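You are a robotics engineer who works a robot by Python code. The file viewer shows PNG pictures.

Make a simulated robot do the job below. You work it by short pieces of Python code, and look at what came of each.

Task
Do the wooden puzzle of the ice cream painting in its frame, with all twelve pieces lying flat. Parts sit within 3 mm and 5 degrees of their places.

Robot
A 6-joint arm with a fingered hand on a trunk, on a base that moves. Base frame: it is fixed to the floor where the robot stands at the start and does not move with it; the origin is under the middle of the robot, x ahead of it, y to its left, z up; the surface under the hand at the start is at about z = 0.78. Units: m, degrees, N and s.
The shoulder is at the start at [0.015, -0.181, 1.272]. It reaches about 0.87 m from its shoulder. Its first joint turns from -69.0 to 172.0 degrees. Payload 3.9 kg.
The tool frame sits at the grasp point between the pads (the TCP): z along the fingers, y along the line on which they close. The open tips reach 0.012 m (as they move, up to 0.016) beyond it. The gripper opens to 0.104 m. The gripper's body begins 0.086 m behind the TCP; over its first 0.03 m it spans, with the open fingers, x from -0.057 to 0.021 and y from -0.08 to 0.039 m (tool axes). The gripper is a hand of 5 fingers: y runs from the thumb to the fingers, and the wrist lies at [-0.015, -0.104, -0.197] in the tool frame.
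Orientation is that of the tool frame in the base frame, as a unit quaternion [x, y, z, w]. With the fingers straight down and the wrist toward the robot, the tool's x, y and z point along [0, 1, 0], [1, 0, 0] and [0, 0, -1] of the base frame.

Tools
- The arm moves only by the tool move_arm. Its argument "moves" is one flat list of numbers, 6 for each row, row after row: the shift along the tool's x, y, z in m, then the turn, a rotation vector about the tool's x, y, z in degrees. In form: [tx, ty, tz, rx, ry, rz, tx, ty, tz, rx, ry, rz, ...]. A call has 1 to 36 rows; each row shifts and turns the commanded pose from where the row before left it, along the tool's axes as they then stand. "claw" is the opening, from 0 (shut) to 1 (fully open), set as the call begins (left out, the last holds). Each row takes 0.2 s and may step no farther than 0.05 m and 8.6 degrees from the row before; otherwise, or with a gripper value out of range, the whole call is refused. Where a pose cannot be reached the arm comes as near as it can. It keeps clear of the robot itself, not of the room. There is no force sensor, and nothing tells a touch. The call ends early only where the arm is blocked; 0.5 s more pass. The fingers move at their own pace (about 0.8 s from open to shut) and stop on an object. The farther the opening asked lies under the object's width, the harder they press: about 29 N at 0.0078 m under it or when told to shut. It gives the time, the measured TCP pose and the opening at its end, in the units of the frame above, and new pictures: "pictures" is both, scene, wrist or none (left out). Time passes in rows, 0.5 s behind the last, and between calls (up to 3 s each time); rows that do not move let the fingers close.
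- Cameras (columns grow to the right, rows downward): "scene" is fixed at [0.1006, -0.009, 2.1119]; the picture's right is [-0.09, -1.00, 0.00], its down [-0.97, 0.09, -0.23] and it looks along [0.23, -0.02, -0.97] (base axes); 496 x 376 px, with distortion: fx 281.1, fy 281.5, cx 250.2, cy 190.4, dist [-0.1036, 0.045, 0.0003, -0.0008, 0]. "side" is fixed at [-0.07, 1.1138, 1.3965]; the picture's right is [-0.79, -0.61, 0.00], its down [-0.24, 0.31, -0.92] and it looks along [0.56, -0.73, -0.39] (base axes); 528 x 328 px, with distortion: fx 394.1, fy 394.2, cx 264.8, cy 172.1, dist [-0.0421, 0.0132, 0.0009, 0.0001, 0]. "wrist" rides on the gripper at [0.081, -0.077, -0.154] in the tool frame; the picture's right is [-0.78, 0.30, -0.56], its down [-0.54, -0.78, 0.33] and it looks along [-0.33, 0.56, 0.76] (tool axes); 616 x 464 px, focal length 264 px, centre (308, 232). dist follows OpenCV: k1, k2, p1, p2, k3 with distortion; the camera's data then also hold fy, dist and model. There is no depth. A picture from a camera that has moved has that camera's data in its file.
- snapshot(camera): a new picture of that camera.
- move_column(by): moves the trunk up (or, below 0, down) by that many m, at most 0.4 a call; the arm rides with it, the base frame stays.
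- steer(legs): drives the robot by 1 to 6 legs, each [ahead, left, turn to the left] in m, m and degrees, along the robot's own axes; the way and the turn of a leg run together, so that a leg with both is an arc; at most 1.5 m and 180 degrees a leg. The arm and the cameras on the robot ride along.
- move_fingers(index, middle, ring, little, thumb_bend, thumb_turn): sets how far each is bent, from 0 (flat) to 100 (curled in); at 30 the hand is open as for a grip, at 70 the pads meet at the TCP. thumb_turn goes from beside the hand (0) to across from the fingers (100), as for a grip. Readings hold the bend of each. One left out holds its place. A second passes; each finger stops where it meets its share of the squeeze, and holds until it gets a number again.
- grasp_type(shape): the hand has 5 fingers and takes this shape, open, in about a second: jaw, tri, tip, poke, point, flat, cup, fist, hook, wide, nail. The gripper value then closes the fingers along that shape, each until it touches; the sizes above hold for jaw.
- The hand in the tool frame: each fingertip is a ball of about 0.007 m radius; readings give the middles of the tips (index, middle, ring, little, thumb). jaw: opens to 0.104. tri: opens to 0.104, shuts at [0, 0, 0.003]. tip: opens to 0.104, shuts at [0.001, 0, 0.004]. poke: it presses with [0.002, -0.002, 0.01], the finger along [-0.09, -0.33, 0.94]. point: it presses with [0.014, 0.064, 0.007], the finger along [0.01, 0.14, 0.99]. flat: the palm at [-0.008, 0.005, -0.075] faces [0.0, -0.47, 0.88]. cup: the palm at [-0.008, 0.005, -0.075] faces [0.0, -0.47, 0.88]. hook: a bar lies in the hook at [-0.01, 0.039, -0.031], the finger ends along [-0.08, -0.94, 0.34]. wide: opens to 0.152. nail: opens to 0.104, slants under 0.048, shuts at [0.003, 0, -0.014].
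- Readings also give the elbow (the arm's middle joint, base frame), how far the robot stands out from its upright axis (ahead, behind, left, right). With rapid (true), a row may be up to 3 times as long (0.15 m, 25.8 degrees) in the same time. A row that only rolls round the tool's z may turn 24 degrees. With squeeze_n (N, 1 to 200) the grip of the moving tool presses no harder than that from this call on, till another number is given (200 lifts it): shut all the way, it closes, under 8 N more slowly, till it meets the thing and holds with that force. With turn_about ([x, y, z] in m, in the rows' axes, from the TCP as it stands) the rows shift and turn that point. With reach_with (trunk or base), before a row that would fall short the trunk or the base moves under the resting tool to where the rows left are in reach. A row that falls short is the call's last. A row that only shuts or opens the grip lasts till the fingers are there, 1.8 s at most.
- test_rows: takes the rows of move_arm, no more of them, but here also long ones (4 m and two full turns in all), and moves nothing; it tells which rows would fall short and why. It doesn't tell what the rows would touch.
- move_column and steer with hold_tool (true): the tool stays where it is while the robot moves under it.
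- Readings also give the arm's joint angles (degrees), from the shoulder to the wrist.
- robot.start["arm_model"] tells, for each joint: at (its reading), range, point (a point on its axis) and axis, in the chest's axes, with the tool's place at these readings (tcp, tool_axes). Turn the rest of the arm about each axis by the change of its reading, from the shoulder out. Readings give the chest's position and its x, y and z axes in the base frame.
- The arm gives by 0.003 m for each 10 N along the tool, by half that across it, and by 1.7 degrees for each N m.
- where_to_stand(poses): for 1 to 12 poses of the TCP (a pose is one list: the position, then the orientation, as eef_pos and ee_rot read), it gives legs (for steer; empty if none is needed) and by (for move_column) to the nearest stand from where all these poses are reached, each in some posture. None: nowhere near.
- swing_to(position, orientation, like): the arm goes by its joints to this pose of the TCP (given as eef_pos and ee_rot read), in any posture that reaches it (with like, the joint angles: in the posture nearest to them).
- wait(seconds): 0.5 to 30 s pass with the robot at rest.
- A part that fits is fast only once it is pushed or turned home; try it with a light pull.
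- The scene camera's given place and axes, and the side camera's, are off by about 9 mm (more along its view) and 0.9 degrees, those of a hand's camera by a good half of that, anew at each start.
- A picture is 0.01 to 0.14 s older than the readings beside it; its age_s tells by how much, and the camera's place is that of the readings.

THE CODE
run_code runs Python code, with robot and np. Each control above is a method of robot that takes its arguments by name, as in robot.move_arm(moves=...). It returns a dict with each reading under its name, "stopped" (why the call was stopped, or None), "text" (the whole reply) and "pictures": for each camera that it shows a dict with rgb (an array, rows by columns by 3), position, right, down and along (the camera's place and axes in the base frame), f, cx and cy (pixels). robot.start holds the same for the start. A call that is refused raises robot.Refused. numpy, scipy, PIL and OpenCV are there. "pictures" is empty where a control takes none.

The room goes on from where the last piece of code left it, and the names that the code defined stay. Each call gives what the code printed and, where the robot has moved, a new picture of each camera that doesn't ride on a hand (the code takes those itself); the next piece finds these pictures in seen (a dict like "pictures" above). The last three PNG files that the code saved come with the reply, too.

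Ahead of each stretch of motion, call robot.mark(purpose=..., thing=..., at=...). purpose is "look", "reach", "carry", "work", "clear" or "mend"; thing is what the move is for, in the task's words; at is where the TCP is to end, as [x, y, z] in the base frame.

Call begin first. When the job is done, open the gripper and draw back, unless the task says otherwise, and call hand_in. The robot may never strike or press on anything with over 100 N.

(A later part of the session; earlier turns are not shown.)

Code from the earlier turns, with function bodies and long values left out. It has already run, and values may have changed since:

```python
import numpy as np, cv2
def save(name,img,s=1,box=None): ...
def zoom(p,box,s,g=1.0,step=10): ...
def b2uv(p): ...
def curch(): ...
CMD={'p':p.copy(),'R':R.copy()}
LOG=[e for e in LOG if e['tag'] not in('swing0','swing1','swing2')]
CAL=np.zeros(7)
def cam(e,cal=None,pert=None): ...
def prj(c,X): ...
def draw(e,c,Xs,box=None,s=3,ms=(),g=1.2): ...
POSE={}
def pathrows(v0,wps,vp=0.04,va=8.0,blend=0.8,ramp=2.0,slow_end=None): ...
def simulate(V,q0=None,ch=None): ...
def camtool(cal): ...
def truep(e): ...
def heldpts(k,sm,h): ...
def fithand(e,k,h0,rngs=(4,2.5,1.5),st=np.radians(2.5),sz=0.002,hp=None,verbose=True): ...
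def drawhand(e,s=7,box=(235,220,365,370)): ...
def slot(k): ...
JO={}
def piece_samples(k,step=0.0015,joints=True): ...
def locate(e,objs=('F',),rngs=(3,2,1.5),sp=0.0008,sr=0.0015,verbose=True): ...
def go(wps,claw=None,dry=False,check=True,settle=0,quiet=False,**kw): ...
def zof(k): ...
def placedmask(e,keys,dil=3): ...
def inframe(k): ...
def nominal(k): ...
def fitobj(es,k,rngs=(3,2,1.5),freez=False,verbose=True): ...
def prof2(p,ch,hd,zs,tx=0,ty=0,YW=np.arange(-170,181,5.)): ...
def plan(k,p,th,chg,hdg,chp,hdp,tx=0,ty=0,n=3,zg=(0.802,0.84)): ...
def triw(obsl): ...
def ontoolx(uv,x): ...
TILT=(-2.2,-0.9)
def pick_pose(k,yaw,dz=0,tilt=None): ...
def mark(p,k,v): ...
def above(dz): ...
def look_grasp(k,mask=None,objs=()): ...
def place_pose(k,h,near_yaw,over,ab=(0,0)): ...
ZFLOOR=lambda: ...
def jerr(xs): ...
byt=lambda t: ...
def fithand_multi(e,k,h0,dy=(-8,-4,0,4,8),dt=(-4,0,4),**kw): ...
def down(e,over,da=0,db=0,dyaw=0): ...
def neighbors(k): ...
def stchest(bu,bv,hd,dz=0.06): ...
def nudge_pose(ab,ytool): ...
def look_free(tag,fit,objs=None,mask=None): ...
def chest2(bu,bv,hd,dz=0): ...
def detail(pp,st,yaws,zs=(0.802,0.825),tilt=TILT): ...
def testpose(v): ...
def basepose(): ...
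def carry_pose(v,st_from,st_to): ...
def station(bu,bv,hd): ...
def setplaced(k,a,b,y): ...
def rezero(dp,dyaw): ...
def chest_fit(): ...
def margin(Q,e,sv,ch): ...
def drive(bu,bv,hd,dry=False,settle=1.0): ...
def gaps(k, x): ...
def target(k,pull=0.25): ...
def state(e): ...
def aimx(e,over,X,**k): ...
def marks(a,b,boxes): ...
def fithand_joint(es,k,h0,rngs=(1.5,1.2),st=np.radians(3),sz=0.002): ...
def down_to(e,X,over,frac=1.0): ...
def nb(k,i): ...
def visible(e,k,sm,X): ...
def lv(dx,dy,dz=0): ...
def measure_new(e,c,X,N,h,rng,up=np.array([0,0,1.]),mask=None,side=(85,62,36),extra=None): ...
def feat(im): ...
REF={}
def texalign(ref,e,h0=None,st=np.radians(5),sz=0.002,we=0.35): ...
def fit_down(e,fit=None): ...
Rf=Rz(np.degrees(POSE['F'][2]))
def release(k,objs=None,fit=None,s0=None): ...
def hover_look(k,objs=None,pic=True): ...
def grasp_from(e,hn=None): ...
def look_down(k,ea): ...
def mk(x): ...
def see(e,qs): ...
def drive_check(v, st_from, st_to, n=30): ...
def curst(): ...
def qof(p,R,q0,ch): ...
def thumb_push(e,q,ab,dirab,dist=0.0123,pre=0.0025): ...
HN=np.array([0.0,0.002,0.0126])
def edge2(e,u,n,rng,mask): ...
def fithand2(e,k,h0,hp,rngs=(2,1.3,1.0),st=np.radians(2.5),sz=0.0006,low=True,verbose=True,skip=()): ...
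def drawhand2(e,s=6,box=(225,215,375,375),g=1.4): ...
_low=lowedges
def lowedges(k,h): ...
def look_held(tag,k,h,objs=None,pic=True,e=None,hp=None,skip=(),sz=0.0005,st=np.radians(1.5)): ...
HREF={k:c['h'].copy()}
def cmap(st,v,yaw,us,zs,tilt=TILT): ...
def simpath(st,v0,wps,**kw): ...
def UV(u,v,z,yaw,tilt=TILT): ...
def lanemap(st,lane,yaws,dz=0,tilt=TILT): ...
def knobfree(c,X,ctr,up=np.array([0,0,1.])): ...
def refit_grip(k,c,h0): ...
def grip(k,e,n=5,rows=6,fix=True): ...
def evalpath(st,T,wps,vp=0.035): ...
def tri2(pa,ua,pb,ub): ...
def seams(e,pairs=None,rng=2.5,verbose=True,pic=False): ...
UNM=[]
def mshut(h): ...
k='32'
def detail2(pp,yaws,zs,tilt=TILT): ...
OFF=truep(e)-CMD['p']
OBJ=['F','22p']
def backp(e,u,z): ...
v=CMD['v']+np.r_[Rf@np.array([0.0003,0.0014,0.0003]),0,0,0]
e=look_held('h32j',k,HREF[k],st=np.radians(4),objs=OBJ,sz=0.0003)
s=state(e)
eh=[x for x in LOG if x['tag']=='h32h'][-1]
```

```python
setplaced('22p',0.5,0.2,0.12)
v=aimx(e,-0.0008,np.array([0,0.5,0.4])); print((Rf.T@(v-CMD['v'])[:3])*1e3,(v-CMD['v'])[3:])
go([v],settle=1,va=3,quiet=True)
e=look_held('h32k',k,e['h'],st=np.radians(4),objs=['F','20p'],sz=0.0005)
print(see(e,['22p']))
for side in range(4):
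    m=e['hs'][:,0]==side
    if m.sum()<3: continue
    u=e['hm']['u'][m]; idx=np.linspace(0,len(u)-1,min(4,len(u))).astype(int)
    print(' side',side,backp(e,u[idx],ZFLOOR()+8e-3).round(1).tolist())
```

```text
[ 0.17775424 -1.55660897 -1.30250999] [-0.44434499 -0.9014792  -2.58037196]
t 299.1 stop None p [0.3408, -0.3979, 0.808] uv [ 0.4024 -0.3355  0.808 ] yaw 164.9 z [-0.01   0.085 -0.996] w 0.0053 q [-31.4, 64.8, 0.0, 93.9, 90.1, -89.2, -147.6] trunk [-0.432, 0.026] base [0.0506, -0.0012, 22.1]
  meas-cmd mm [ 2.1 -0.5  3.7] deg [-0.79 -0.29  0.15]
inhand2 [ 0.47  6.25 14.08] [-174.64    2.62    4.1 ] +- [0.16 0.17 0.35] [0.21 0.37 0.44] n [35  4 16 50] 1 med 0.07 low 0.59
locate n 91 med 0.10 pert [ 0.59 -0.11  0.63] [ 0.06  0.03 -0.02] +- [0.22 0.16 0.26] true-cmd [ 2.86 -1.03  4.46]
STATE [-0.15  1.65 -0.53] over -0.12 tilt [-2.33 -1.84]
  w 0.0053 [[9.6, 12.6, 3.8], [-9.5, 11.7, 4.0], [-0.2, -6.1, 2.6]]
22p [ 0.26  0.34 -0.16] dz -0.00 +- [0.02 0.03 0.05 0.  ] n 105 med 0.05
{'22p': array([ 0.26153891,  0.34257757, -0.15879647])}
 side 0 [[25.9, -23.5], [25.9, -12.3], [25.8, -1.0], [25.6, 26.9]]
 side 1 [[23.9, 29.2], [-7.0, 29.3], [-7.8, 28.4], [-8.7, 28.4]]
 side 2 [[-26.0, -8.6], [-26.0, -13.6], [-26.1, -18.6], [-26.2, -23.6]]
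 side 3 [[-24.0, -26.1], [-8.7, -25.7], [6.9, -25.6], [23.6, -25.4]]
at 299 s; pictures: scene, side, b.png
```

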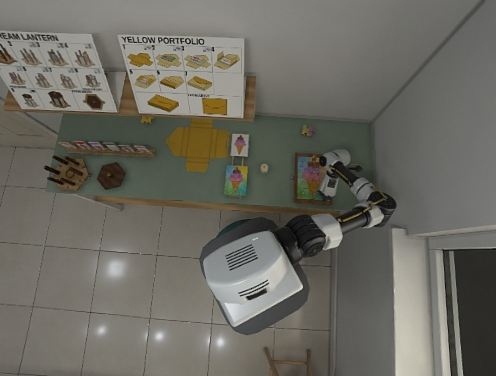

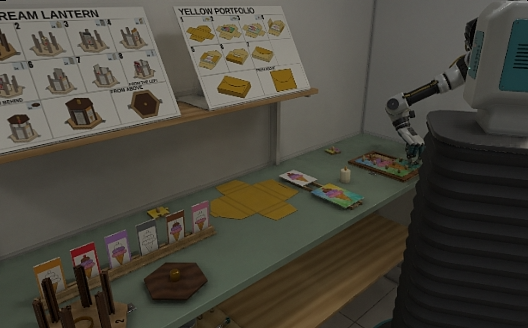

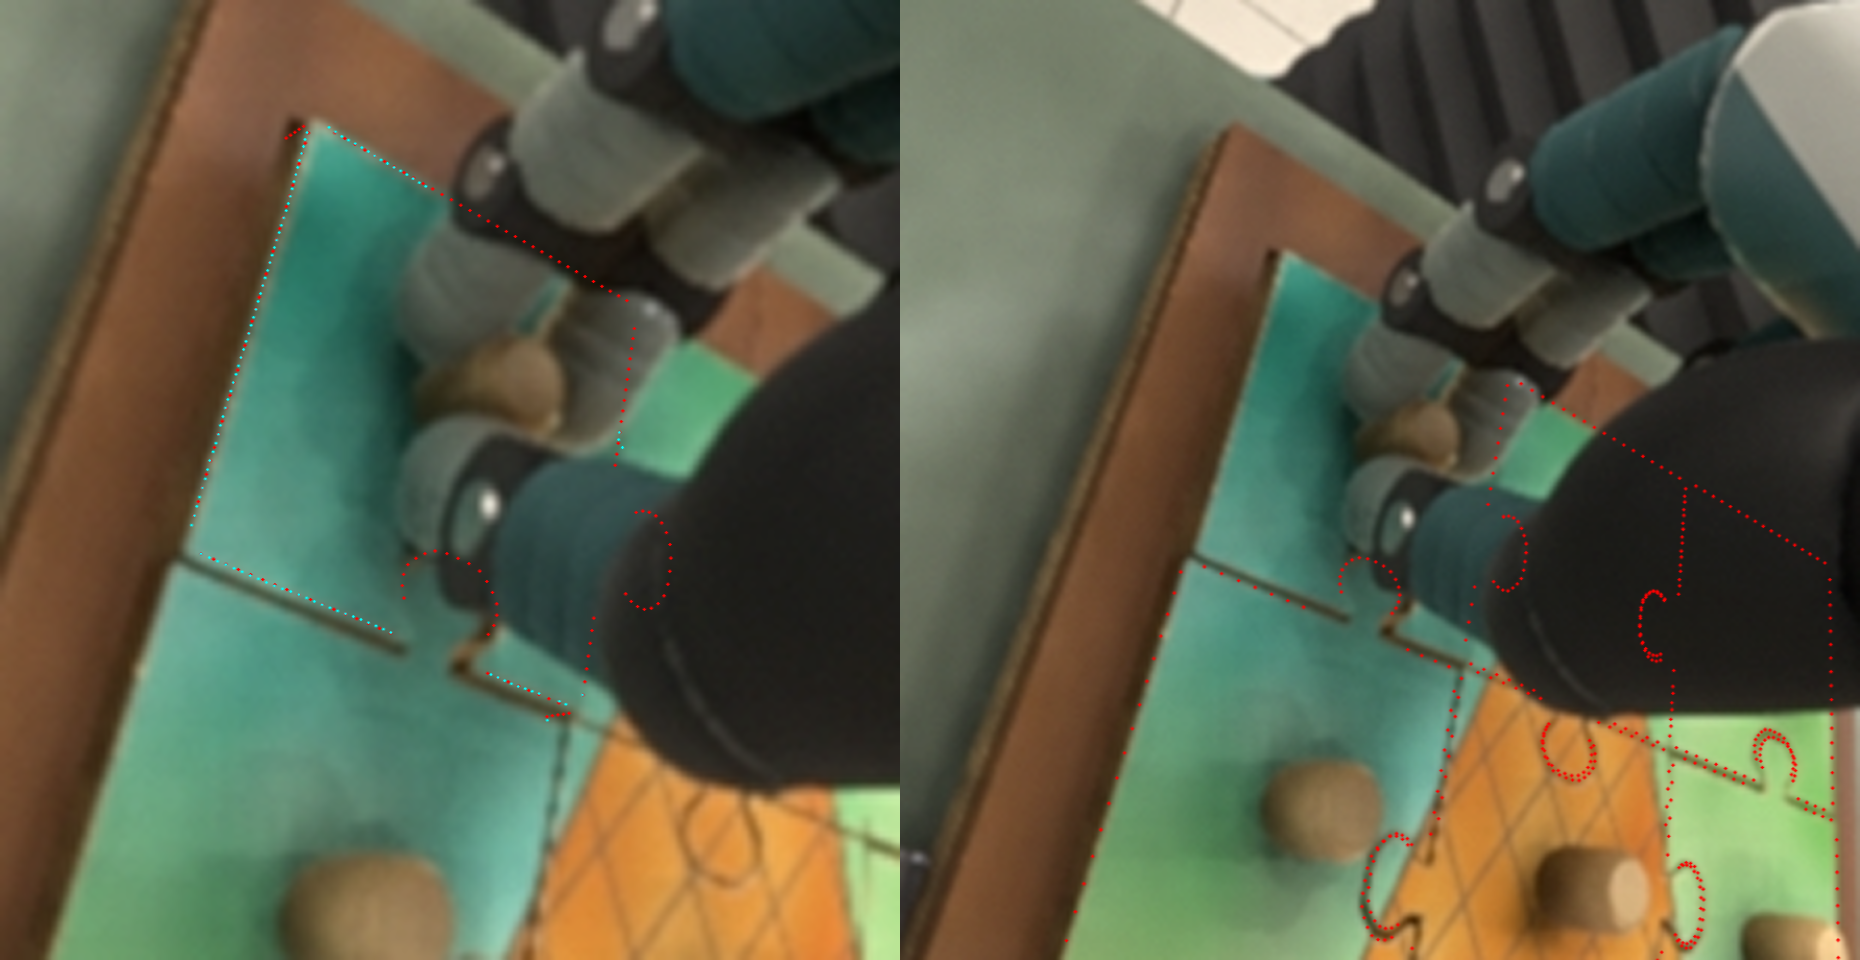

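```python
UNM[:]=[]
setplaced('22p',0.26,0.34,-0.15)
e=release('32',objs=['F','20p'],fit=['22p','21p','31p'],s0=np.array([-0.2,0.8,0.]))
seams(e);
```

```text
locate n 93 med 0.11 pert [1.01 0.13 0.61] [0.05 0.01 0.01] +- [0.22 0.16 0.25] true-cmd [ 2.98 -1.02  3.77]
32p [0.92 0.29 0.03] dz 0.00 +- [0.1  0.04 0.16 0.  ] n 68 med 0.07
22p [ 0.34  0.37 -0.19] dz -0.00 +- [0.02 0.02 0.05 0.  ] n 109 med 0.07
21p [-0.5  0.5  0. ] dz 0.00 +- [10.   10.   17.19  0.  ] n 0 med nan
31p [0.03 0.1  0.79] dz 0.00 +- [1.51 9.89 0.97 0.  ] n 18 med 0.04
seam 10 20 a t-16: -0.24 (dark 0.31, n17) t+16: 0.06 (dark 0.25, n17)
seam 10 11 b t-22: 0.10 (dark 0.34, n6)
seam 11 21 a t-16: -0.21 (dark 0.31, n17) t+16: -0.20 (dark 0.30, n17)
seam 21 22 b t-7: 0.34 (dark 0.28, n12) t+19: 0.46 (dark 0.33, n10)
seam 31 32 b t-6: 0.10 (dark 0.20, n9)
seam 20 30 a t-19: -0.42 (dark 0.22, n11)
seam 20 21 b t-12: -0.63 (dark 0.24, n4) t+14: 0.54 (dark 0.22, n16)
seam 22 32 a t+15: 0.42 (dark 0.13, n19)
at 300 s; pictures: scene, side, b.png
```

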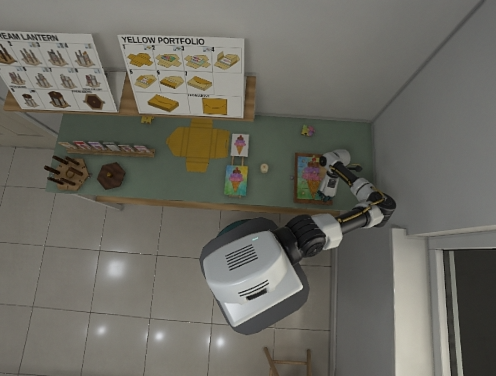

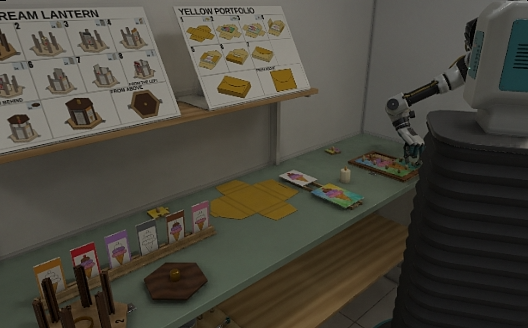

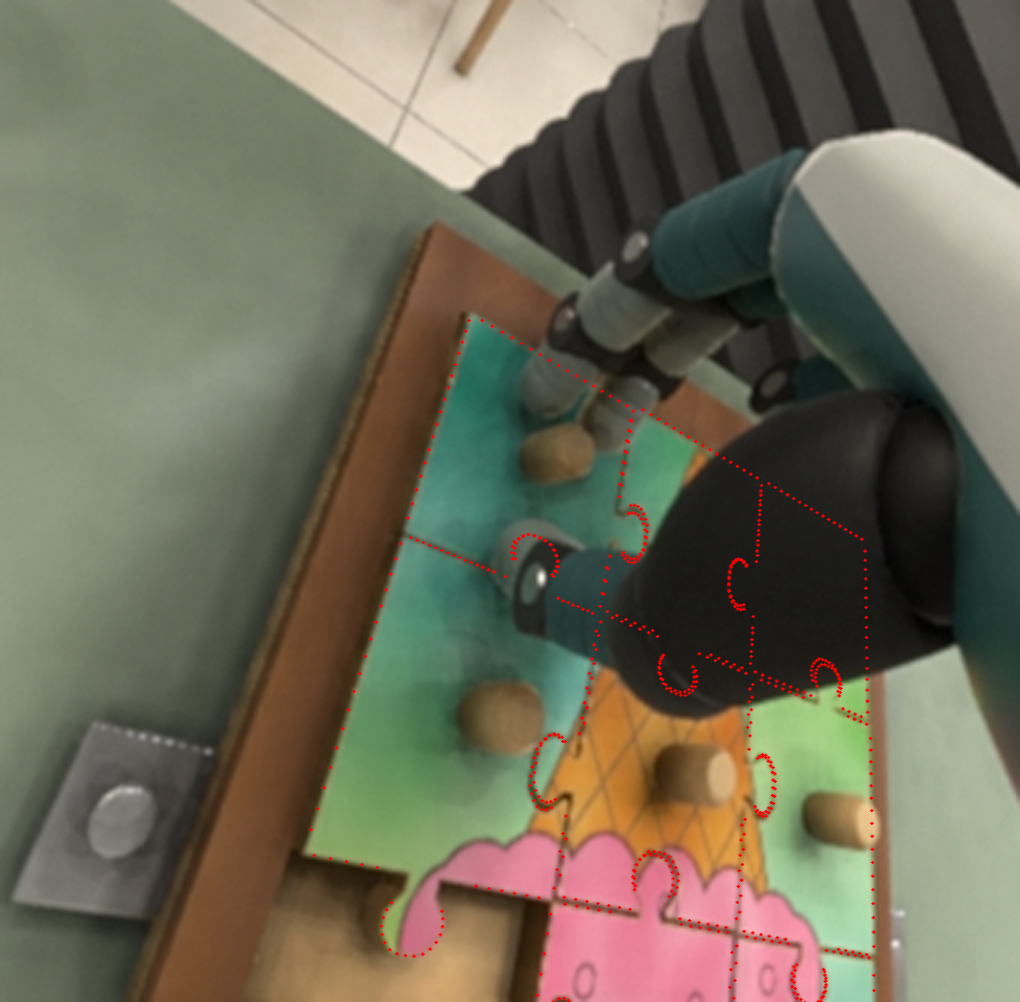

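```python
setplaced('22p',0.34,0.37,-0.19)
print(POSE['12'],np.degrees(POSE['12'][2]),np.degrees(POSE['F'][2]),TILT,HN,OFF,curst())
ch=curch(); hd=basepose()[1]
for r_ in plan('12',POSE['12'][:2],np.degrees(POSE['12'][2]),ch,hd,ch,hd,*TILT,n=8): print(r_)
print('pick'); detail2(POSE['12'],[-90,-75,-60,-45,-30,-15,0,30,60,90,120],(0.802,0.83))
print('place'); detail2(slot('12'),[100,115,130,145,160,175],(0.808,0.84))
print(b2uv(slot('12')),b2uv(slot('02')),b2uv(CMD['p']))
```

```text
[ 0.68095418 -0.36549024  2.79430398] 160.10182454189808 -9.380794455260492 (-2.2, -0.9) [0.     0.002  0.0126] [ 0.0038373  -0.00071281  0.00471844] (np.float64(0.050091521971826876), np.float64(0.007255303339350169), 22.1)
(1.13, -60, 131, 1.13, 1.15, [25.0, 25.0, 0.0, 45.0, -17.0, -62.0, 80.0], [-0.0, 54.0, 0.0, 60.0, 87.0, -100.0, -135.0])
(1.05, -55, 136, 1.05, 1.15, [22.0, 26.0, 0.0, 48.0, -15.0, -60.0, 76.0], [1.0, 53.0, 0.0, 60.0, 83.0, -103.0, -139.0])
(1.01, -65, 126, 1.01, 1.16, [27.0, 24.0, 0.0, 41.0, -19.0, -63.0, 84.0], [-2.0, 55.0, 0.0, 61.0, 91.0, -97.0, -131.0])
(0.97, -50, 141, 0.97, 1.13, [20.0, 27.0, 0.0, 51.0, -13.0, -57.0, 71.0], [3.0, 51.0, 0.0, 60.0, 79.0, -105.0, -142.0])
(0.91, -45, 146, 0.91, 0.93, [18.0, 28.0, 0.0, 54.0, -10.0, -55.0, 67.0], [4.0, 50.0, 0.0, 60.0, 75.0, -107.0, -146.0])
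(0.67, -40, 151, 0.86, 0.67, [16.0, 29.0, 0.0, 56.0, -7.0, -53.0, 62.0], [5.0, 49.0, 0.0, 60.0, 71.0, -109.0, -150.0])
(0.58, -70, 121, 0.58, 1.17, [30.0, 24.0, 0.0, 37.0, -21.0, -65.0, 89.0], [-5.0, 57.0, 0.0, 61.0, 95.0, -93.0, -128.0])
(0.39, -35, 156, 0.82, 0.39, [15.0, 30.0, 0.0, 57.0, -4.0, -50.0, 57.0], [5.0, 48.0, 0.0, 61.0, 67.0, -111.0, -154.0])
pick
   -90  | z0.802 UNREACH [ 50.  22.   8. -28. -63. 108.] sv 0.025 backwall -0.030 | z0.830 [ 43.  23.  22. -23. -74. 103.] sv 0.024 backwall -0.025
   -75  | z0.802 [ 34.  23.  31. -22. -66.  93.] sv 0.040 backwall 0.004 | z0.830 [ 30.  24.  42. -19. -73.  90.] sv 0.056 backwall 0.004
   -60  | z0.802 [ 25.  25.  45. -17. -62.  80.] sv 0.064 backwall 0.028 | z0.830 [ 22.  27.  54. -14. -68.  78.] sv 0.075 backwall 0.028
   -45  | z0.802 [ 18.  28.  54. -10. -55.  67.] sv 0.079 backwall 0.023 | z0.830 [ 16.  30.  61.  -7. -61.  65.] sv 0.087 backwall 0.023
   -30  | z0.802 [ 14.  31.  59.  -0. -48.  51.] sv 0.081 backwall 0.020 | z0.830 [ 12.  33.  66.   2. -53.  51.] sv 0.088 backwall 0.020
   -15  | z0.802 [ 11.  34.  61.  13. -42.  32.] sv 0.068 backwall 0.019 | z0.830 [  9.  37.  68.  15. -47.  34.] sv 0.075 backwall 0.019
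   0  | z0.802 [ 10.  38.  61.  32. -39.   8.] sv 0.057 backwall 0.016 | z0.830 [  8.  41.  68.  32. -42.  12.] sv 0.063 backwall 0.016
   30  | z0.802 [ 21.  43.  46.  70. -48. -51.] sv 0.035 backwall 0.011 | z0.830 [ 16.  45.  56.  69. -49. -43.] sv 0.046 backwall 0.011
   60  | z0.802 UNREACH [ 33.  42.  33.  77. -74. -88.] sv 0.019  | z0.830 UNREACH [ 35.  43.  33.  76. -75. -87.] sv 0.019 backwall 0.039
   90  | z0.802 UNREACH [  49.   37.   14.   59.  -99. -122.] sv 0.022 backwall 0.036 | z0.830 UNREACH [  50.   38.   16.   59. -100. -120.] sv 0.024 backwall 0.028
   120  | z0.802 UNREACH [  53.   32.   12.   37. -113. -154.] sv 0.020 backwall 0.028 | z0.830 UNREACH [  54.   33.   14.   36. -115. -153.] sv 0.022 backwall 0.019
place
   100  | z0.808 [ -16.   63.   66.  111.  -77. -116.] sv 0.043  | z0.840 [ -24.   71.   72.  121.  -72. -115.] sv 0.038 
   115  | z0.808 [  -7.   58.   62.   99.  -89. -125.] sv 0.042  | z0.840 [ -14.   65.   70.  108.  -86. -121.] sv 0.041 
   130  | z0.808 [  -0.   54.   60.   87. -100. -135.] sv 0.041  | z0.840 [  -7.   60.   68.   95.  -98. -130.] sv 0.043 
   145  | z0.808 [   4.   50.   60.   75. -107. -146.] sv 0.041  | z0.840 [  -2.   56.   69.   84. -107. -140.] sv 0.044 
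   160  | z0.808 [   6.   47.   62.   64. -113. -158.] sv 0.043  | z0.840 [   1.   52.   70.   72. -114. -152.] sv 0.046 
   175  | z0.808 [   5.   44.   65.   53. -116. -169.] sv 0.047  | z0.840 [   1.   49.   74.   61. -118. -163.] sv 0.048 
[ 0.50507404 -0.33557224  0.79165131] [ 0.55907364 -0.33536564  0.79165131] [ 0.40023283 -0.33536317  0.80428029]
at 300 s; pictures: none, as the robot has not moved
```

```python
k='12'; YG=-55
hov=pick_pose(k,YG,0.024); print(hov,b2uv(hov[:3]))
res=[]
up=above(0.03)
for w1 in [(0.46,-0.30,0.845,140),(0.50,-0.30,0.845,130),(0.52,-0.26,0.845,130),(0.52,-0.30,0.845,150)]:
  for w2 in [(0.58,-0.28,0.845,70),(0.62,-0.26,0.845,60),(0.58,-0.22,0.845,70),(0.62,-0.30,0.845,70)]:
    for w3 in [(0.68,-0.25,0.84,0),(0.66,-0.25,0.84,0),(0.68,-0.25,0.84,-20)]:
        wps=[up]+[np.r_[UV(*w)[:4],TILT] for w in (w1,w2,w3)]+[hov]
        V=pathrows(CMD['v'],wps); Q,er,jm,cl=simulate(V)
        res.append((np.abs(np.diff(Q,axis=0)).max().round(0),round(er,4),round(jm,1),Q[:,1].max().round(0),Q[:,5].max().round(0),np.abs(np.diff(Q,axis=0)).sum().round(0),len(V),w1,w2,w3,cl))
res.sort(key=lambda r:r[0])
for r_ in res[:10]: print(r_)
```

```text
[  0.67585475  -0.362631     0.82029661 -55.          -2.2         -0.9       ] [ 0.72686562 -0.24484128  0.82029661]
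(np.float64(13.0), np.float64(0.0), np.float64(23.2), np.float64(72.0), np.float64(-33.0), np.float64(635.0), 31, (0.46, -0.3, 0.845, 140), (0.58, -0.22, 0.845, 70), (0.68, -0.25, 0.84, 0), {'backwall': (0.032, 30)})
(np.float64(13.0), np.float64(0.0), np.float64(20.9), np.float64(71.0), np.float64(-33.0), np.float64(668.0), 31, (0.5, -0.3, 0.845, 130), (0.58, -0.22, 0.845, 70), (0.68, -0.25, 0.84, 0), {'backwall': (0.032, 30)})
(np.float64(13.0), np.float64(0.0), np.float64(15.8), np.float64(71.0), np.float64(-33.0), np.float64(705.0), 31, (0.52, -0.26, 0.845, 130), (0.58, -0.22, 0.845, 70), (0.68, -0.25, 0.84, 0), {'backwall': (0.032, 30)})
(np.float64(13.0), np.float64(0.0), np.float64(3.6), np.float64(70.0), np.float64(-33.0), np.float64(778.0), 32, (0.52, -0.3, 0.845, 150), (0.58, -0.22, 0.845, 70), (0.68, -0.25, 0.84, 0), {'backwall': (0.032, 31)})
(np.float64(15.0), np.float64(0.0), np.float64(23.2), np.float64(72.0), np.float64(-34.0), np.float64(645.0), 31, (0.46, -0.3, 0.845, 140), (0.62, -0.26, 0.845, 60), (0.68, -0.25, 0.84, 0), {'backwall': (0.032, 30)})
(np.float64(15.0), np.float64(0.0), np.float64(23.2), np.float64(72.0), np.float64(-30.0), np.float64(653.0), 31, (0.46, -0.3, 0.845, 140), (0.58, -0.22, 0.845, 70), (0.66, -0.25, 0.84, 0), {'backwall': (0.032, 30)})
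(np.float64(15.0), np.float64(0.0), np.float64(23.2), np.float64(72.0), np.float64(-31.0), np.float64(654.0), 31, (0.46, -0.3, 0.845, 140), (0.58, -0.22, 0.845, 70), (0.68, -0.25, 0.84, -20), {'backwall': (0.032, 30)})
(np.float64(15.0), np.float64(0.0), np.float64(20.9), np.float64(71.0), np.float64(-34.0), np.float64(666.0), 31, (0.5, -0.3, 0.845, 130), (0.62, -0.26, 0.845, 60), (0.68, -0.25, 0.84, 0), {'backwall': (0.032, 30)})
(np.float64(15.0), np.float64(0.0), np.float64(20.9), np.float64(71.0), np.float64(-30.0), np.float64(686.0), 31, (0.5, -0.3, 0.845, 130), (0.58, -0.22, 0.845, 70), (0.66, -0.25, 0.84, 0), {'backwall': (0.032, 30)})
(np.float64(15.0), np.float64(0.0), np.float64(20.9), np.float64(71.0), np.float64(-31.0), np.float64(687.0), 31, (0.5, -0.3, 0.845, 130), (0.58, -0.22, 0.845, 70), (0.68, -0.25, 0.84, -20), {'backwall': (0.032, 30)})
at 300 s; pictures: none, as the robot has not moved
```

```python
W12=[(0.46,-0.30,0.845,140),(0.58,-0.22,0.845,70),(0.68,-0.25,0.84,0)]
wps=[above(0.03)]+[np.r_[UV(*w)[:4],TILT] for w in W12]+[hov]
mark('reach','12',pick_pose(k,YG))
go(wps,settle=2)
ea=hover_look(k)
```

```text
rows 33 ikerr 0.0000 jm 23.2 {'backwall': (0.032, 30)} qend [ 19.  27.   0.  56. -13. -65.  75.] maxdq 13.0
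t 308.0 stop None p [0.6789, -0.3618, 0.8267] uv [ 0.7297 -0.2435  0.8267] yaw -54.6 z [ 0.012 -0.051 -0.999] w 0.0227 q [18.6, 27.1, 0.0, 58.7, -13.2, -66.2, 74.4] trunk [-0.432, 0.026] base [0.0506, -0.0012, 22.1]
  meas-cmd mm [3.  0.8 6.4] deg [-0.6  -0.14  0.42]
inhand [ 0.08  4.09 36.67] [-145.66    1.13    2.58] +- [0.11 0.12 0.27] [0.14 0.18 0.3 ] n [20 25 53 50] med 0.07
moved from expected [-0.8  1.6  0.5] -0.4
at 308 s; pictures: scene, side, b.png
```

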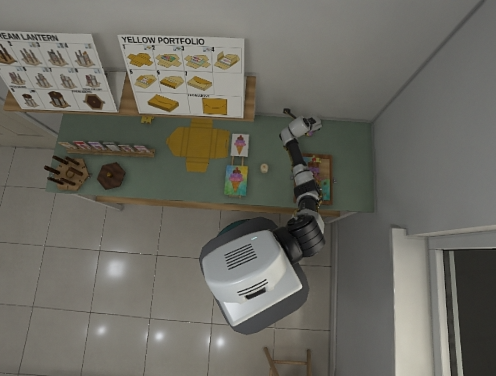

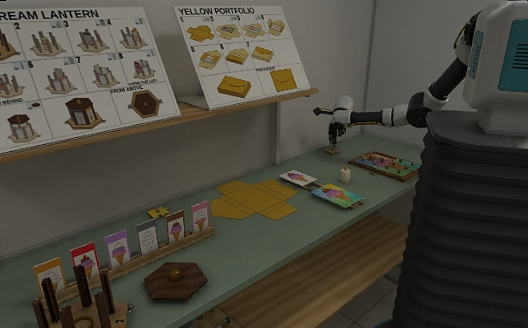

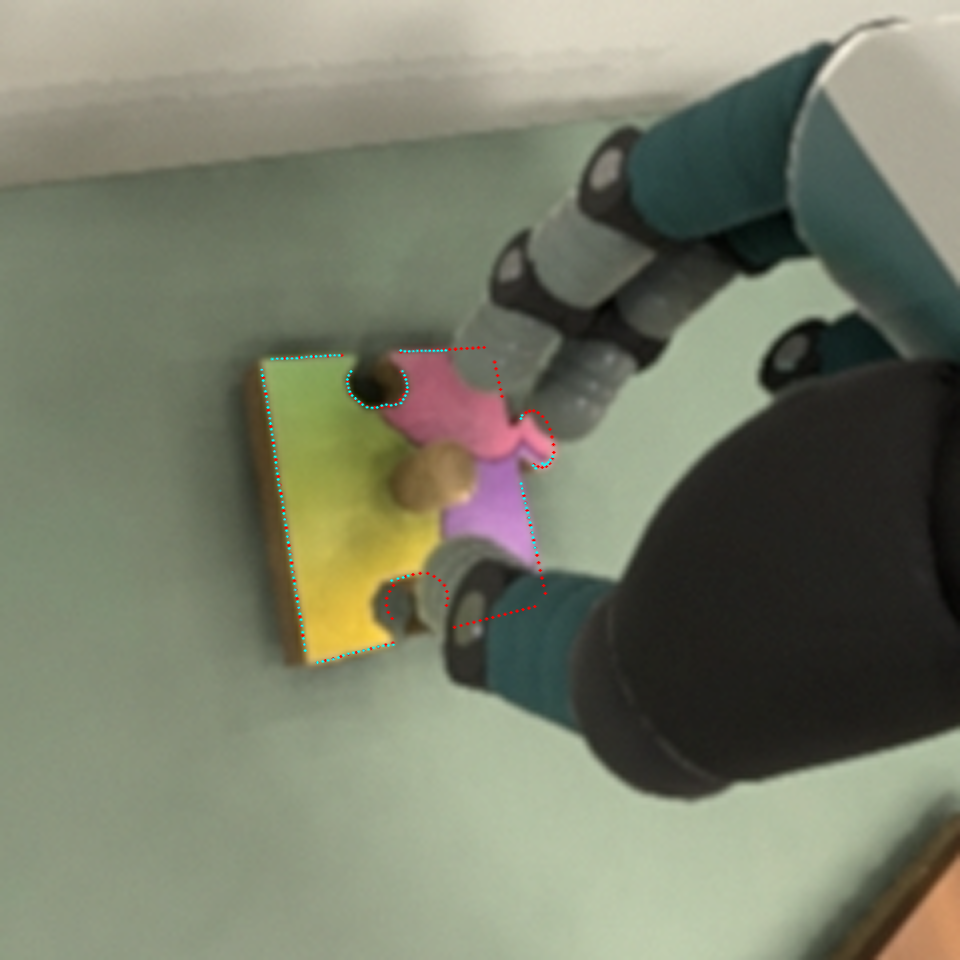

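```python
print(JO)
for o in (-0.003,-0.004,-0.005,-0.006,-0.007):
    JO[('H',0,2)]=o; x=dict(ea); 
    try: _low.cache_clear()
    except Exception: pass
    fithand(x,'12',ea['h'],rngs=(1.5,1.0),st=np.radians(0.5),sz=0.002)
    d=((prj(camtool(CAL),heldpts('12',x['hs'],x['h'])[0])-x['hm']['u'])*x['hm']['n']).sum(1); m=x['hs'][:,0]==0; print(o,m.sum(),np.abs(d[m]).mean().round(2))
```

```text
{('H', 1, 1): 0, ('V', 2, 0): -0.003, ('H', 2, 1): 0, ('V', 2, 1): 0.006, ('V', 3, 0): 0.006, ('V', 3, 1): 0.006, ('H', -1, 1): 0, ('V', 0, 0): -0.003, ('H', 0, 1): 0, ('V', 0, 1): 0.006, ('H', 0, 0): -0.003, ('H', 1, 0): 0, ('V', 1, 0): 0, ('H', 2, 0): 0.006, ('H', 2, 2): 0.006, ('V', 1, 1): -0.006, ('H', 0, 2): -0.003, ('H', 1, 2): -0.003}
inhand [ 0.08  4.08 36.65] [-145.66    1.15    2.56] +- [0.11 0.12 0.26] [0.14 0.17 0.29] n [19 24 53 50] med 0.07
-0.003 19 0.1
inhand [ 0.08  4.07 36.64] [-145.66    1.16    2.56] +- [0.11 0.12 0.26] [0.14 0.17 0.29] n [20 24 53 50] med 0.07
-0.004 20 0.13
inhand [ 0.08  4.08 36.65] [-145.66    1.16    2.56] +- [0.11 0.12 0.26] [0.14 0.17 0.29] n [20 24 53 50] med 0.07
-0.005 20 0.13
inhand [ 0.08  4.07 36.65] [-145.66    1.17    2.52] +- [0.11 0.12 0.26] [0.14 0.17 0.29] n [28 24 53 50] med 0.07
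-0.006 28 0.11
inhand [ 0.11  4.04 36.56] [-145.64    1.17    2.6 ] +- [0.11 0.13 0.28] [0.14 0.17 0.29] n [23 24 53 50] med 0.08
-0.007 23 0.28
at 308 s; pictures: none, as the robot has not moved
```

```python
JO[('H',0,2)]=-0.006
fithand(ea,'12',ea['h'],rngs=(1.5,1.0),st=np.radians(0.5),sz=0.002)
v=grasp_from(ea); go([v],settle=1,vp=0.012)
eg=look_down(k,ea); save('b.png',drawhand(eg,4,(180,170,420,410)))
```

```text
inhand [ 0.08  4.07 36.65] [-145.66    1.17    2.52] +- [0.11 0.12 0.26] [0.14 0.17 0.29] n [28 24 53 50] med 0.07
rows 6 ikerr 0.0000 jm 47.7 {'backwall': (0.03, 4)} qend [ 21.  26.   0.  50. -15. -60.  76.] maxdq 3.0
t 309.3 stop None p [0.6796, -0.3663, 0.8024] uv [ 0.7312 -0.2478  0.8024] yaw -54.6 z [ 0.012 -0.051 -0.999] w 0.0227 q [20.5, 26.1, 0.0, 51.5, -15.1, -60.8, 75.7] trunk [-0.432, 0.026] base [0.0506, -0.0012, 22.1]
  meas-cmd mm [ 2.2 -0.8  6. ] deg [-0.6  -0.14  0.42]
inhand [ 0.93  0.68 13.45] [-145.27    1.37    2.19] +- [0.11 0.12 0.23] [0.16 0.17 0.32] n [10 26 34 50] med 0.08
  knob off aim [ 0.9 -1.3  0.9]
at 309 s; pictures: scene, side, b.png
```

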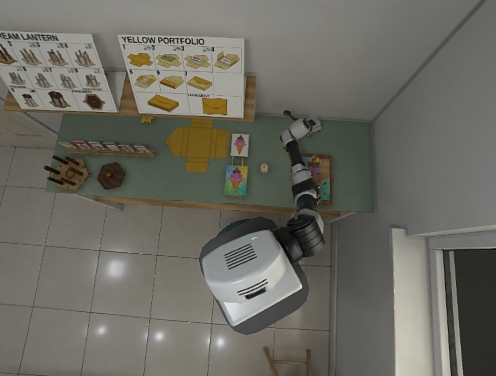

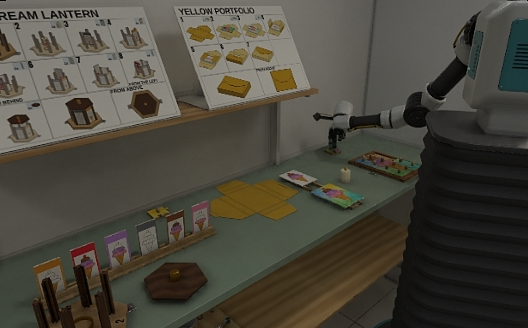

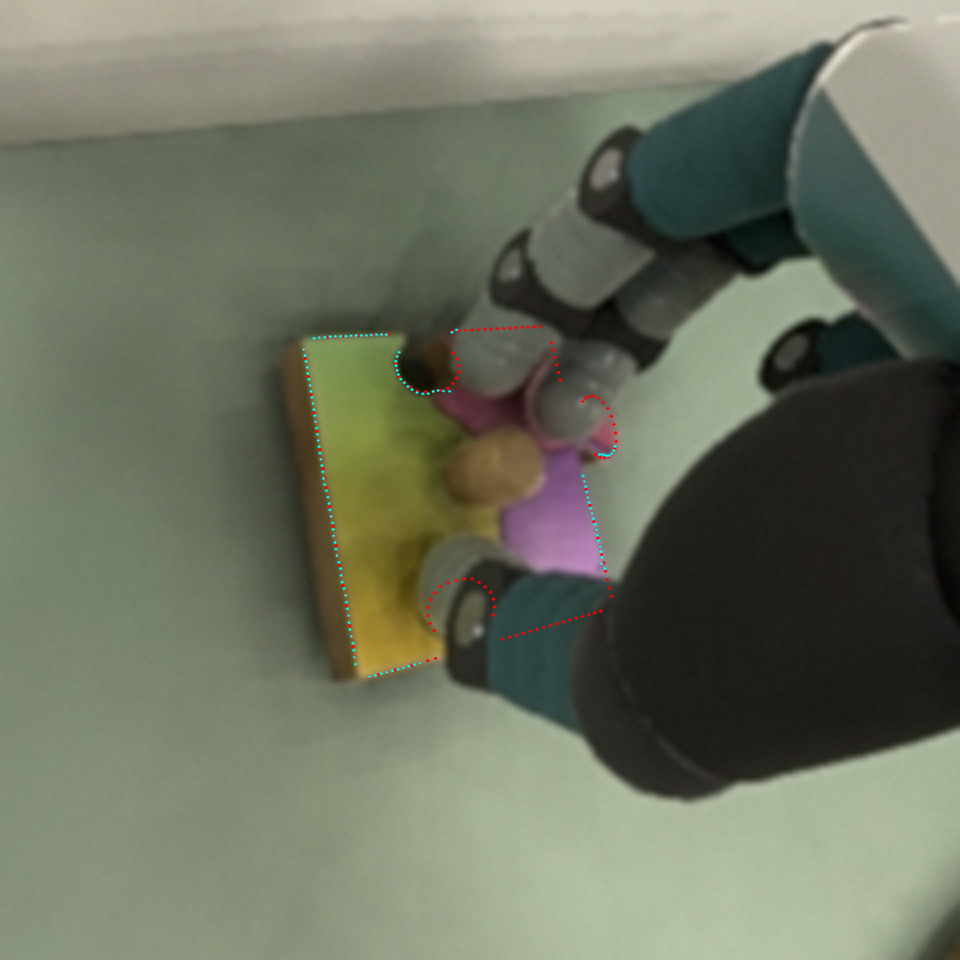

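```python
c=grip(k,eg,5)
print(HREF[k][:3]*1e3,np.degrees(HREF[k][3:]))
save('b.png',drawhand(c,4,(180,170,420,410)))
pl=place_pose(k,HREF[k],135,0.029); print(pl,b2uv(pl[:3]))
res=[]
for w1 in [(0.68,-0.25,0.845,0),(0.68,-0.25,0.845,-20),(0.69,-0.25,0.84,-30)]:
  for w2 in [(0.58,-0.28,0.845,70),(0.62,-0.26,0.845,60),(0.58,-0.22,0.845,70),(0.58,-0.24,0.845,50),(0.6,-0.22,0.845,50)]:
    for w3 in [(0.52,-0.30,0.845,110),(0.53,-0.28,0.845,100)]:
        wps=[above(0.02)]+[np.r_[UV(*w)[:4],TILT] for w in (w1,w2,w3)]+[pl]
        V=pathrows(CMD['v'],wps); Q,er,jm,cl=simulate(V)
        res.append((np.abs(np.diff(Q,axis=0)).max().round(0),round(er,4),round(jm,1),Q[:,1].max().round(0),Q[:,5].max().round(0),np.abs(np.diff(Q,axis=0)).sum().round(0),len(V),w1,w2,w3,cl))
res.sort(key=lambda r:(r[0],r[5]))
for r_ in res[:6]: print(r_)
```

```text
width 0.0081 [[0.0077, 0.0095, 0.0049], [-0.0085, 0.008, 0.0028], [-0.001, -0.0117, 0.002]]
inhand2 [ 0.45  1.51 12.94] [-146.82    1.39    1.89] +- [0.11 0.17 0.29] [0.37 0.39 0.64] n [21  1 25 50] 8 med 0.07 low 0.32
[ 0.45225684  1.514069   12.94134816] [-146.81858647    1.38755406    1.8869506 ]
[  0.43972357  -0.41559984   0.83218036 137.43779201  -1.8869506   -1.38755406] [ 0.50287477 -0.33644764  0.83218036]
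(np.float64(14.0), np.float64(0.0), np.float64(14.1), np.float64(66.0), np.float64(-32.0), np.float64(622.0), 27, (0.68, -0.25, 0.845, 0), (0.58, -0.22, 0.845, 70), (0.52, -0.3, 0.845, 110), {'backwall': (0.03, 0)})
(np.float64(14.0), np.float64(0.0), np.float64(14.1), np.float64(66.0), np.float64(-32.0), np.float64(626.0), 27, (0.68, -0.25, 0.845, 0), (0.58, -0.22, 0.845, 70), (0.53, -0.28, 0.845, 100), {'backwall': (0.03, 0)})
(np.float64(14.0), np.float64(0.0), np.float64(14.1), np.float64(68.0), np.float64(-31.0), np.float64(643.0), 27, (0.68, -0.25, 0.845, 0), (0.6, -0.22, 0.845, 50), (0.53, -0.28, 0.845, 100), {'backwall': (0.03, 0)})
(np.float64(15.0), np.float64(0.0), np.float64(14.1), np.float64(66.0), np.float64(-30.0), np.float64(639.0), 27, (0.69, -0.25, 0.84, -30), (0.58, -0.22, 0.845, 70), (0.52, -0.3, 0.845, 110), {'backwall': (0.03, 0)})
(np.float64(15.0), np.float64(0.0), np.float64(14.1), np.float64(66.0), np.float64(-30.0), np.float64(641.0), 27, (0.68, -0.25, 0.845, -20), (0.58, -0.22, 0.845, 70), (0.52, -0.3, 0.845, 110), {'backwall': (0.03, 0)})
(np.float64(15.0), np.float64(0.0), np.float64(14.1), np.float64(68.0), np.float64(-31.0), np.float64(643.0), 27, (0.68, -0.25, 0.845, 0), (0.6, -0.22, 0.845, 50), (0.52, -0.3, 0.845, 110), {'backwall': (0.03, 0)})
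at 311 s; pictures: scene, side, b.png
```

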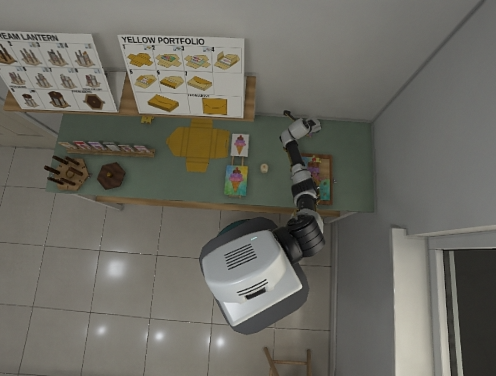

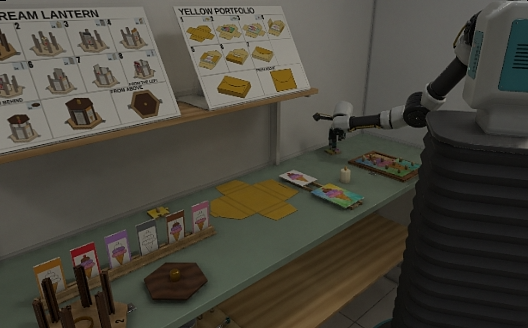

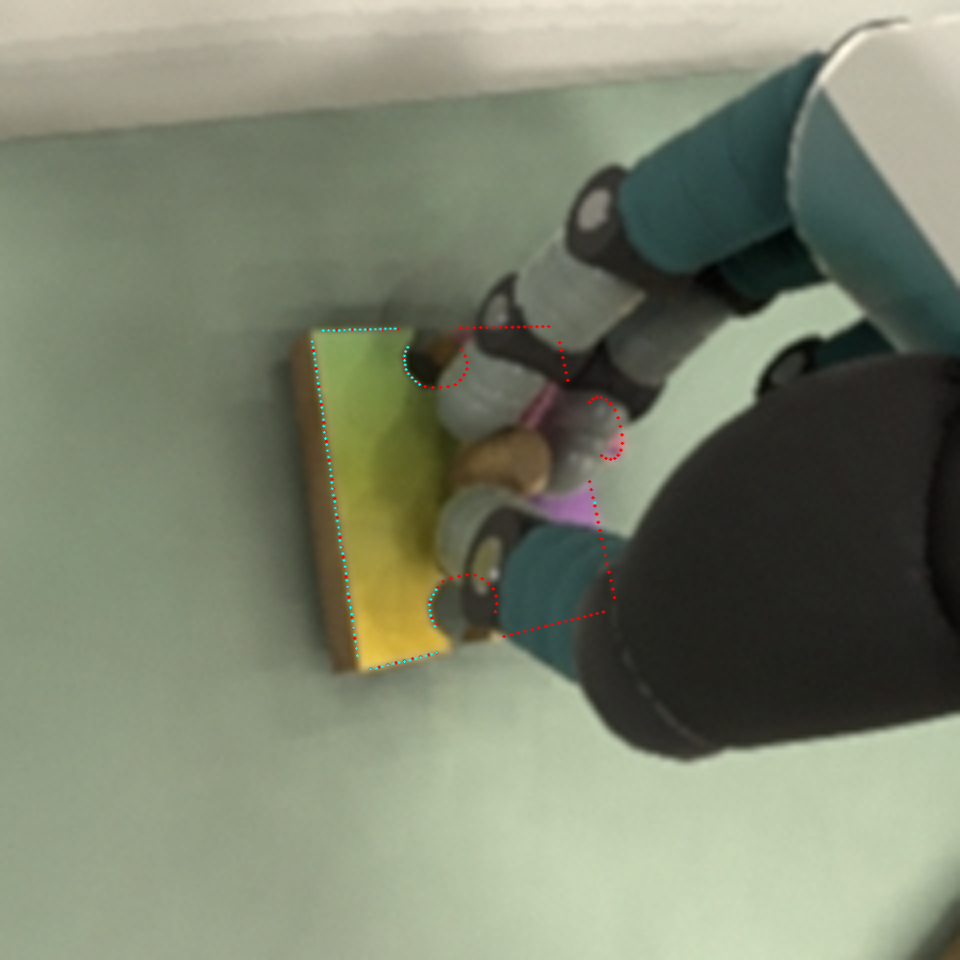

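```python
wps=[above(0.02)]+[np.r_[UV(*w)[:4],TILT] for w in ((0.68,-0.25,0.845,0),(0.58,-0.22,0.845,70),(0.52,-0.3,0.845,110))]+[pl]
mark('carry','12',place_pose(k,HREF[k],135,0.0))
go(wps,settle=2)
UNM[:]=[]
e=look_held('h12a',k,HREF[k],st=np.radians(2),objs=['F','22p'])
```

```text
rows 29 ikerr 0.0000 jm 14.1 {'backwall': (0.03, 0)} qend [  -5.   58.    0.   69.   90. -101. -136.] maxdq 14.0
t 316.9 stop None p [0.4416, -0.4177, 0.8359] uv [ 0.5051 -0.3382  0.8359] yaw 137.6 z [-0.001  0.028 -1.   ] w 0.0061 q [-7.2, 59.9, 0.0, 71.6, 91.6, -99.4, -133.8] trunk [-0.432, 0.026] base [0.0506, -0.0012, 22.1]
  meas-cmd mm [ 1.9 -2.1  3.7] deg [-0.7  -0.38  0.1 ]
inhand2 [ 0.52  1.14 13.56] [-144.82    2.14    4.22] +- [0.11 0.18 0.32] [0.42 0.61 0.74] n [22  0 26 50] 10 med 0.14 low 0.20
locate n 263 med 0.08 pert [0.2  0.49 0.47] [ 0.13 -0.05 -0.05] +- [0.12 0.04 0.09] true-cmd [ 1.88 -1.41  4.02]
STATE [-1.17 -1.71  2.02] over 27.66 tilt [-2.01  2.42]
  w 0.0061 [[8.9, 8.9, 3.9], [-8.9, 7.0, 2.8], [-1.0, -11.7, 2.0]]
at 317 s; pictures: scene, side, b.png
```

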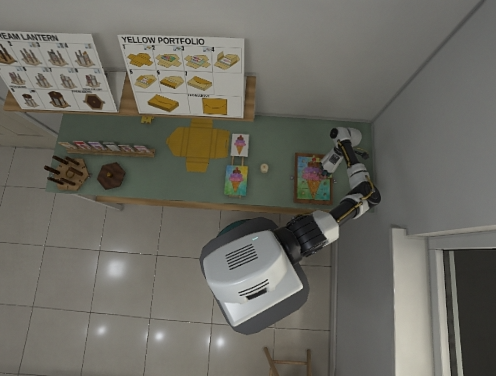

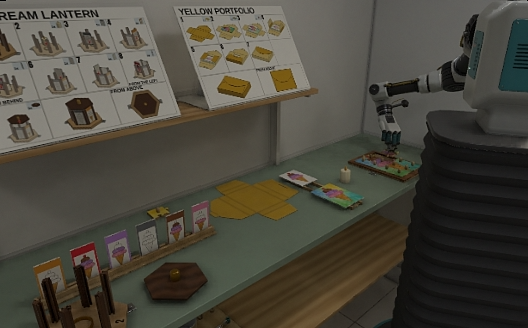

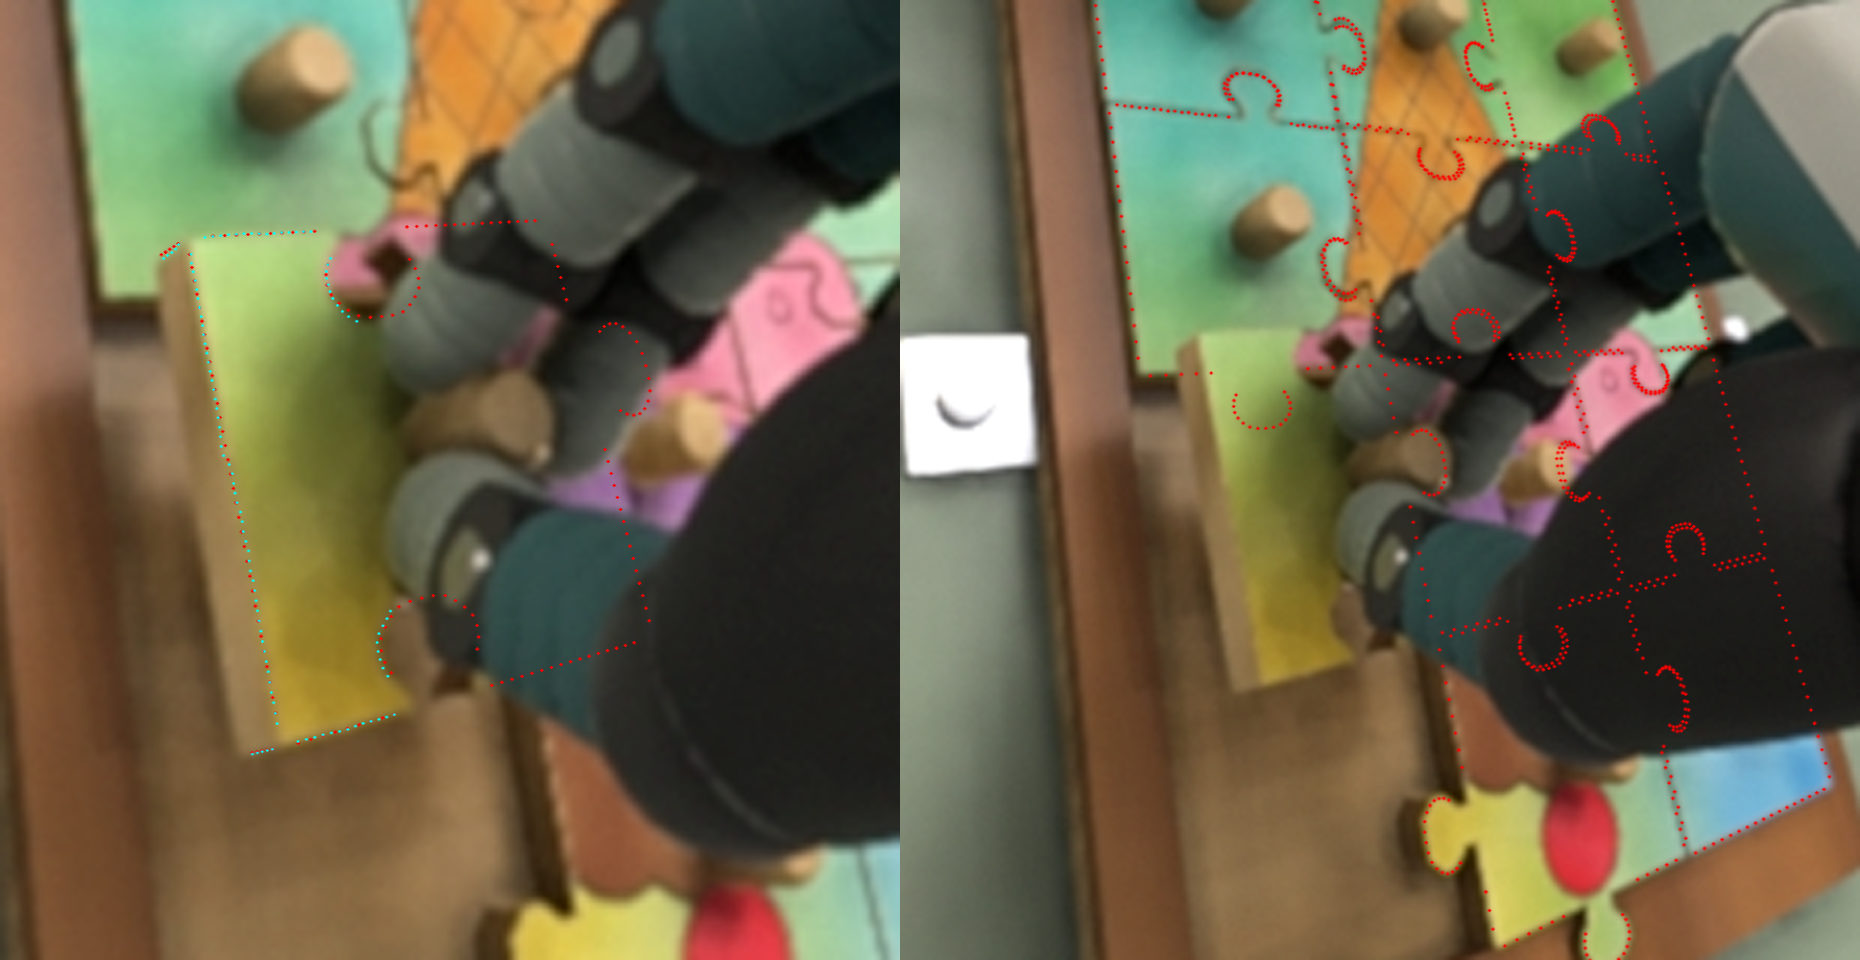

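```python
ct=camtool(CAL)
def drawh(x,box,s,g=1.5,step=0.002):
    X=heldpts(x['hk'],piece_samples(x['hk'],step),x['h'])[0]; im=zoom(x['im'].clip(0,255).astype(np.uint8),box,s,g,10)
    for p in prj(ct,X): cv2.circle(im,(int((p[0]-box[0]+.5)*s),int((p[1]-box[1]+.5)*s)),2,(255,0,0),-1)
    return im
save('b.png',np.hstack([drawh(c,(280,255,350,335),13),drawh(e,(280,255,350,335),13)]))
print(REF.keys())
```

```text
dict_keys(['21', '31', '20'])
at 317 s; pictures: b.png
```

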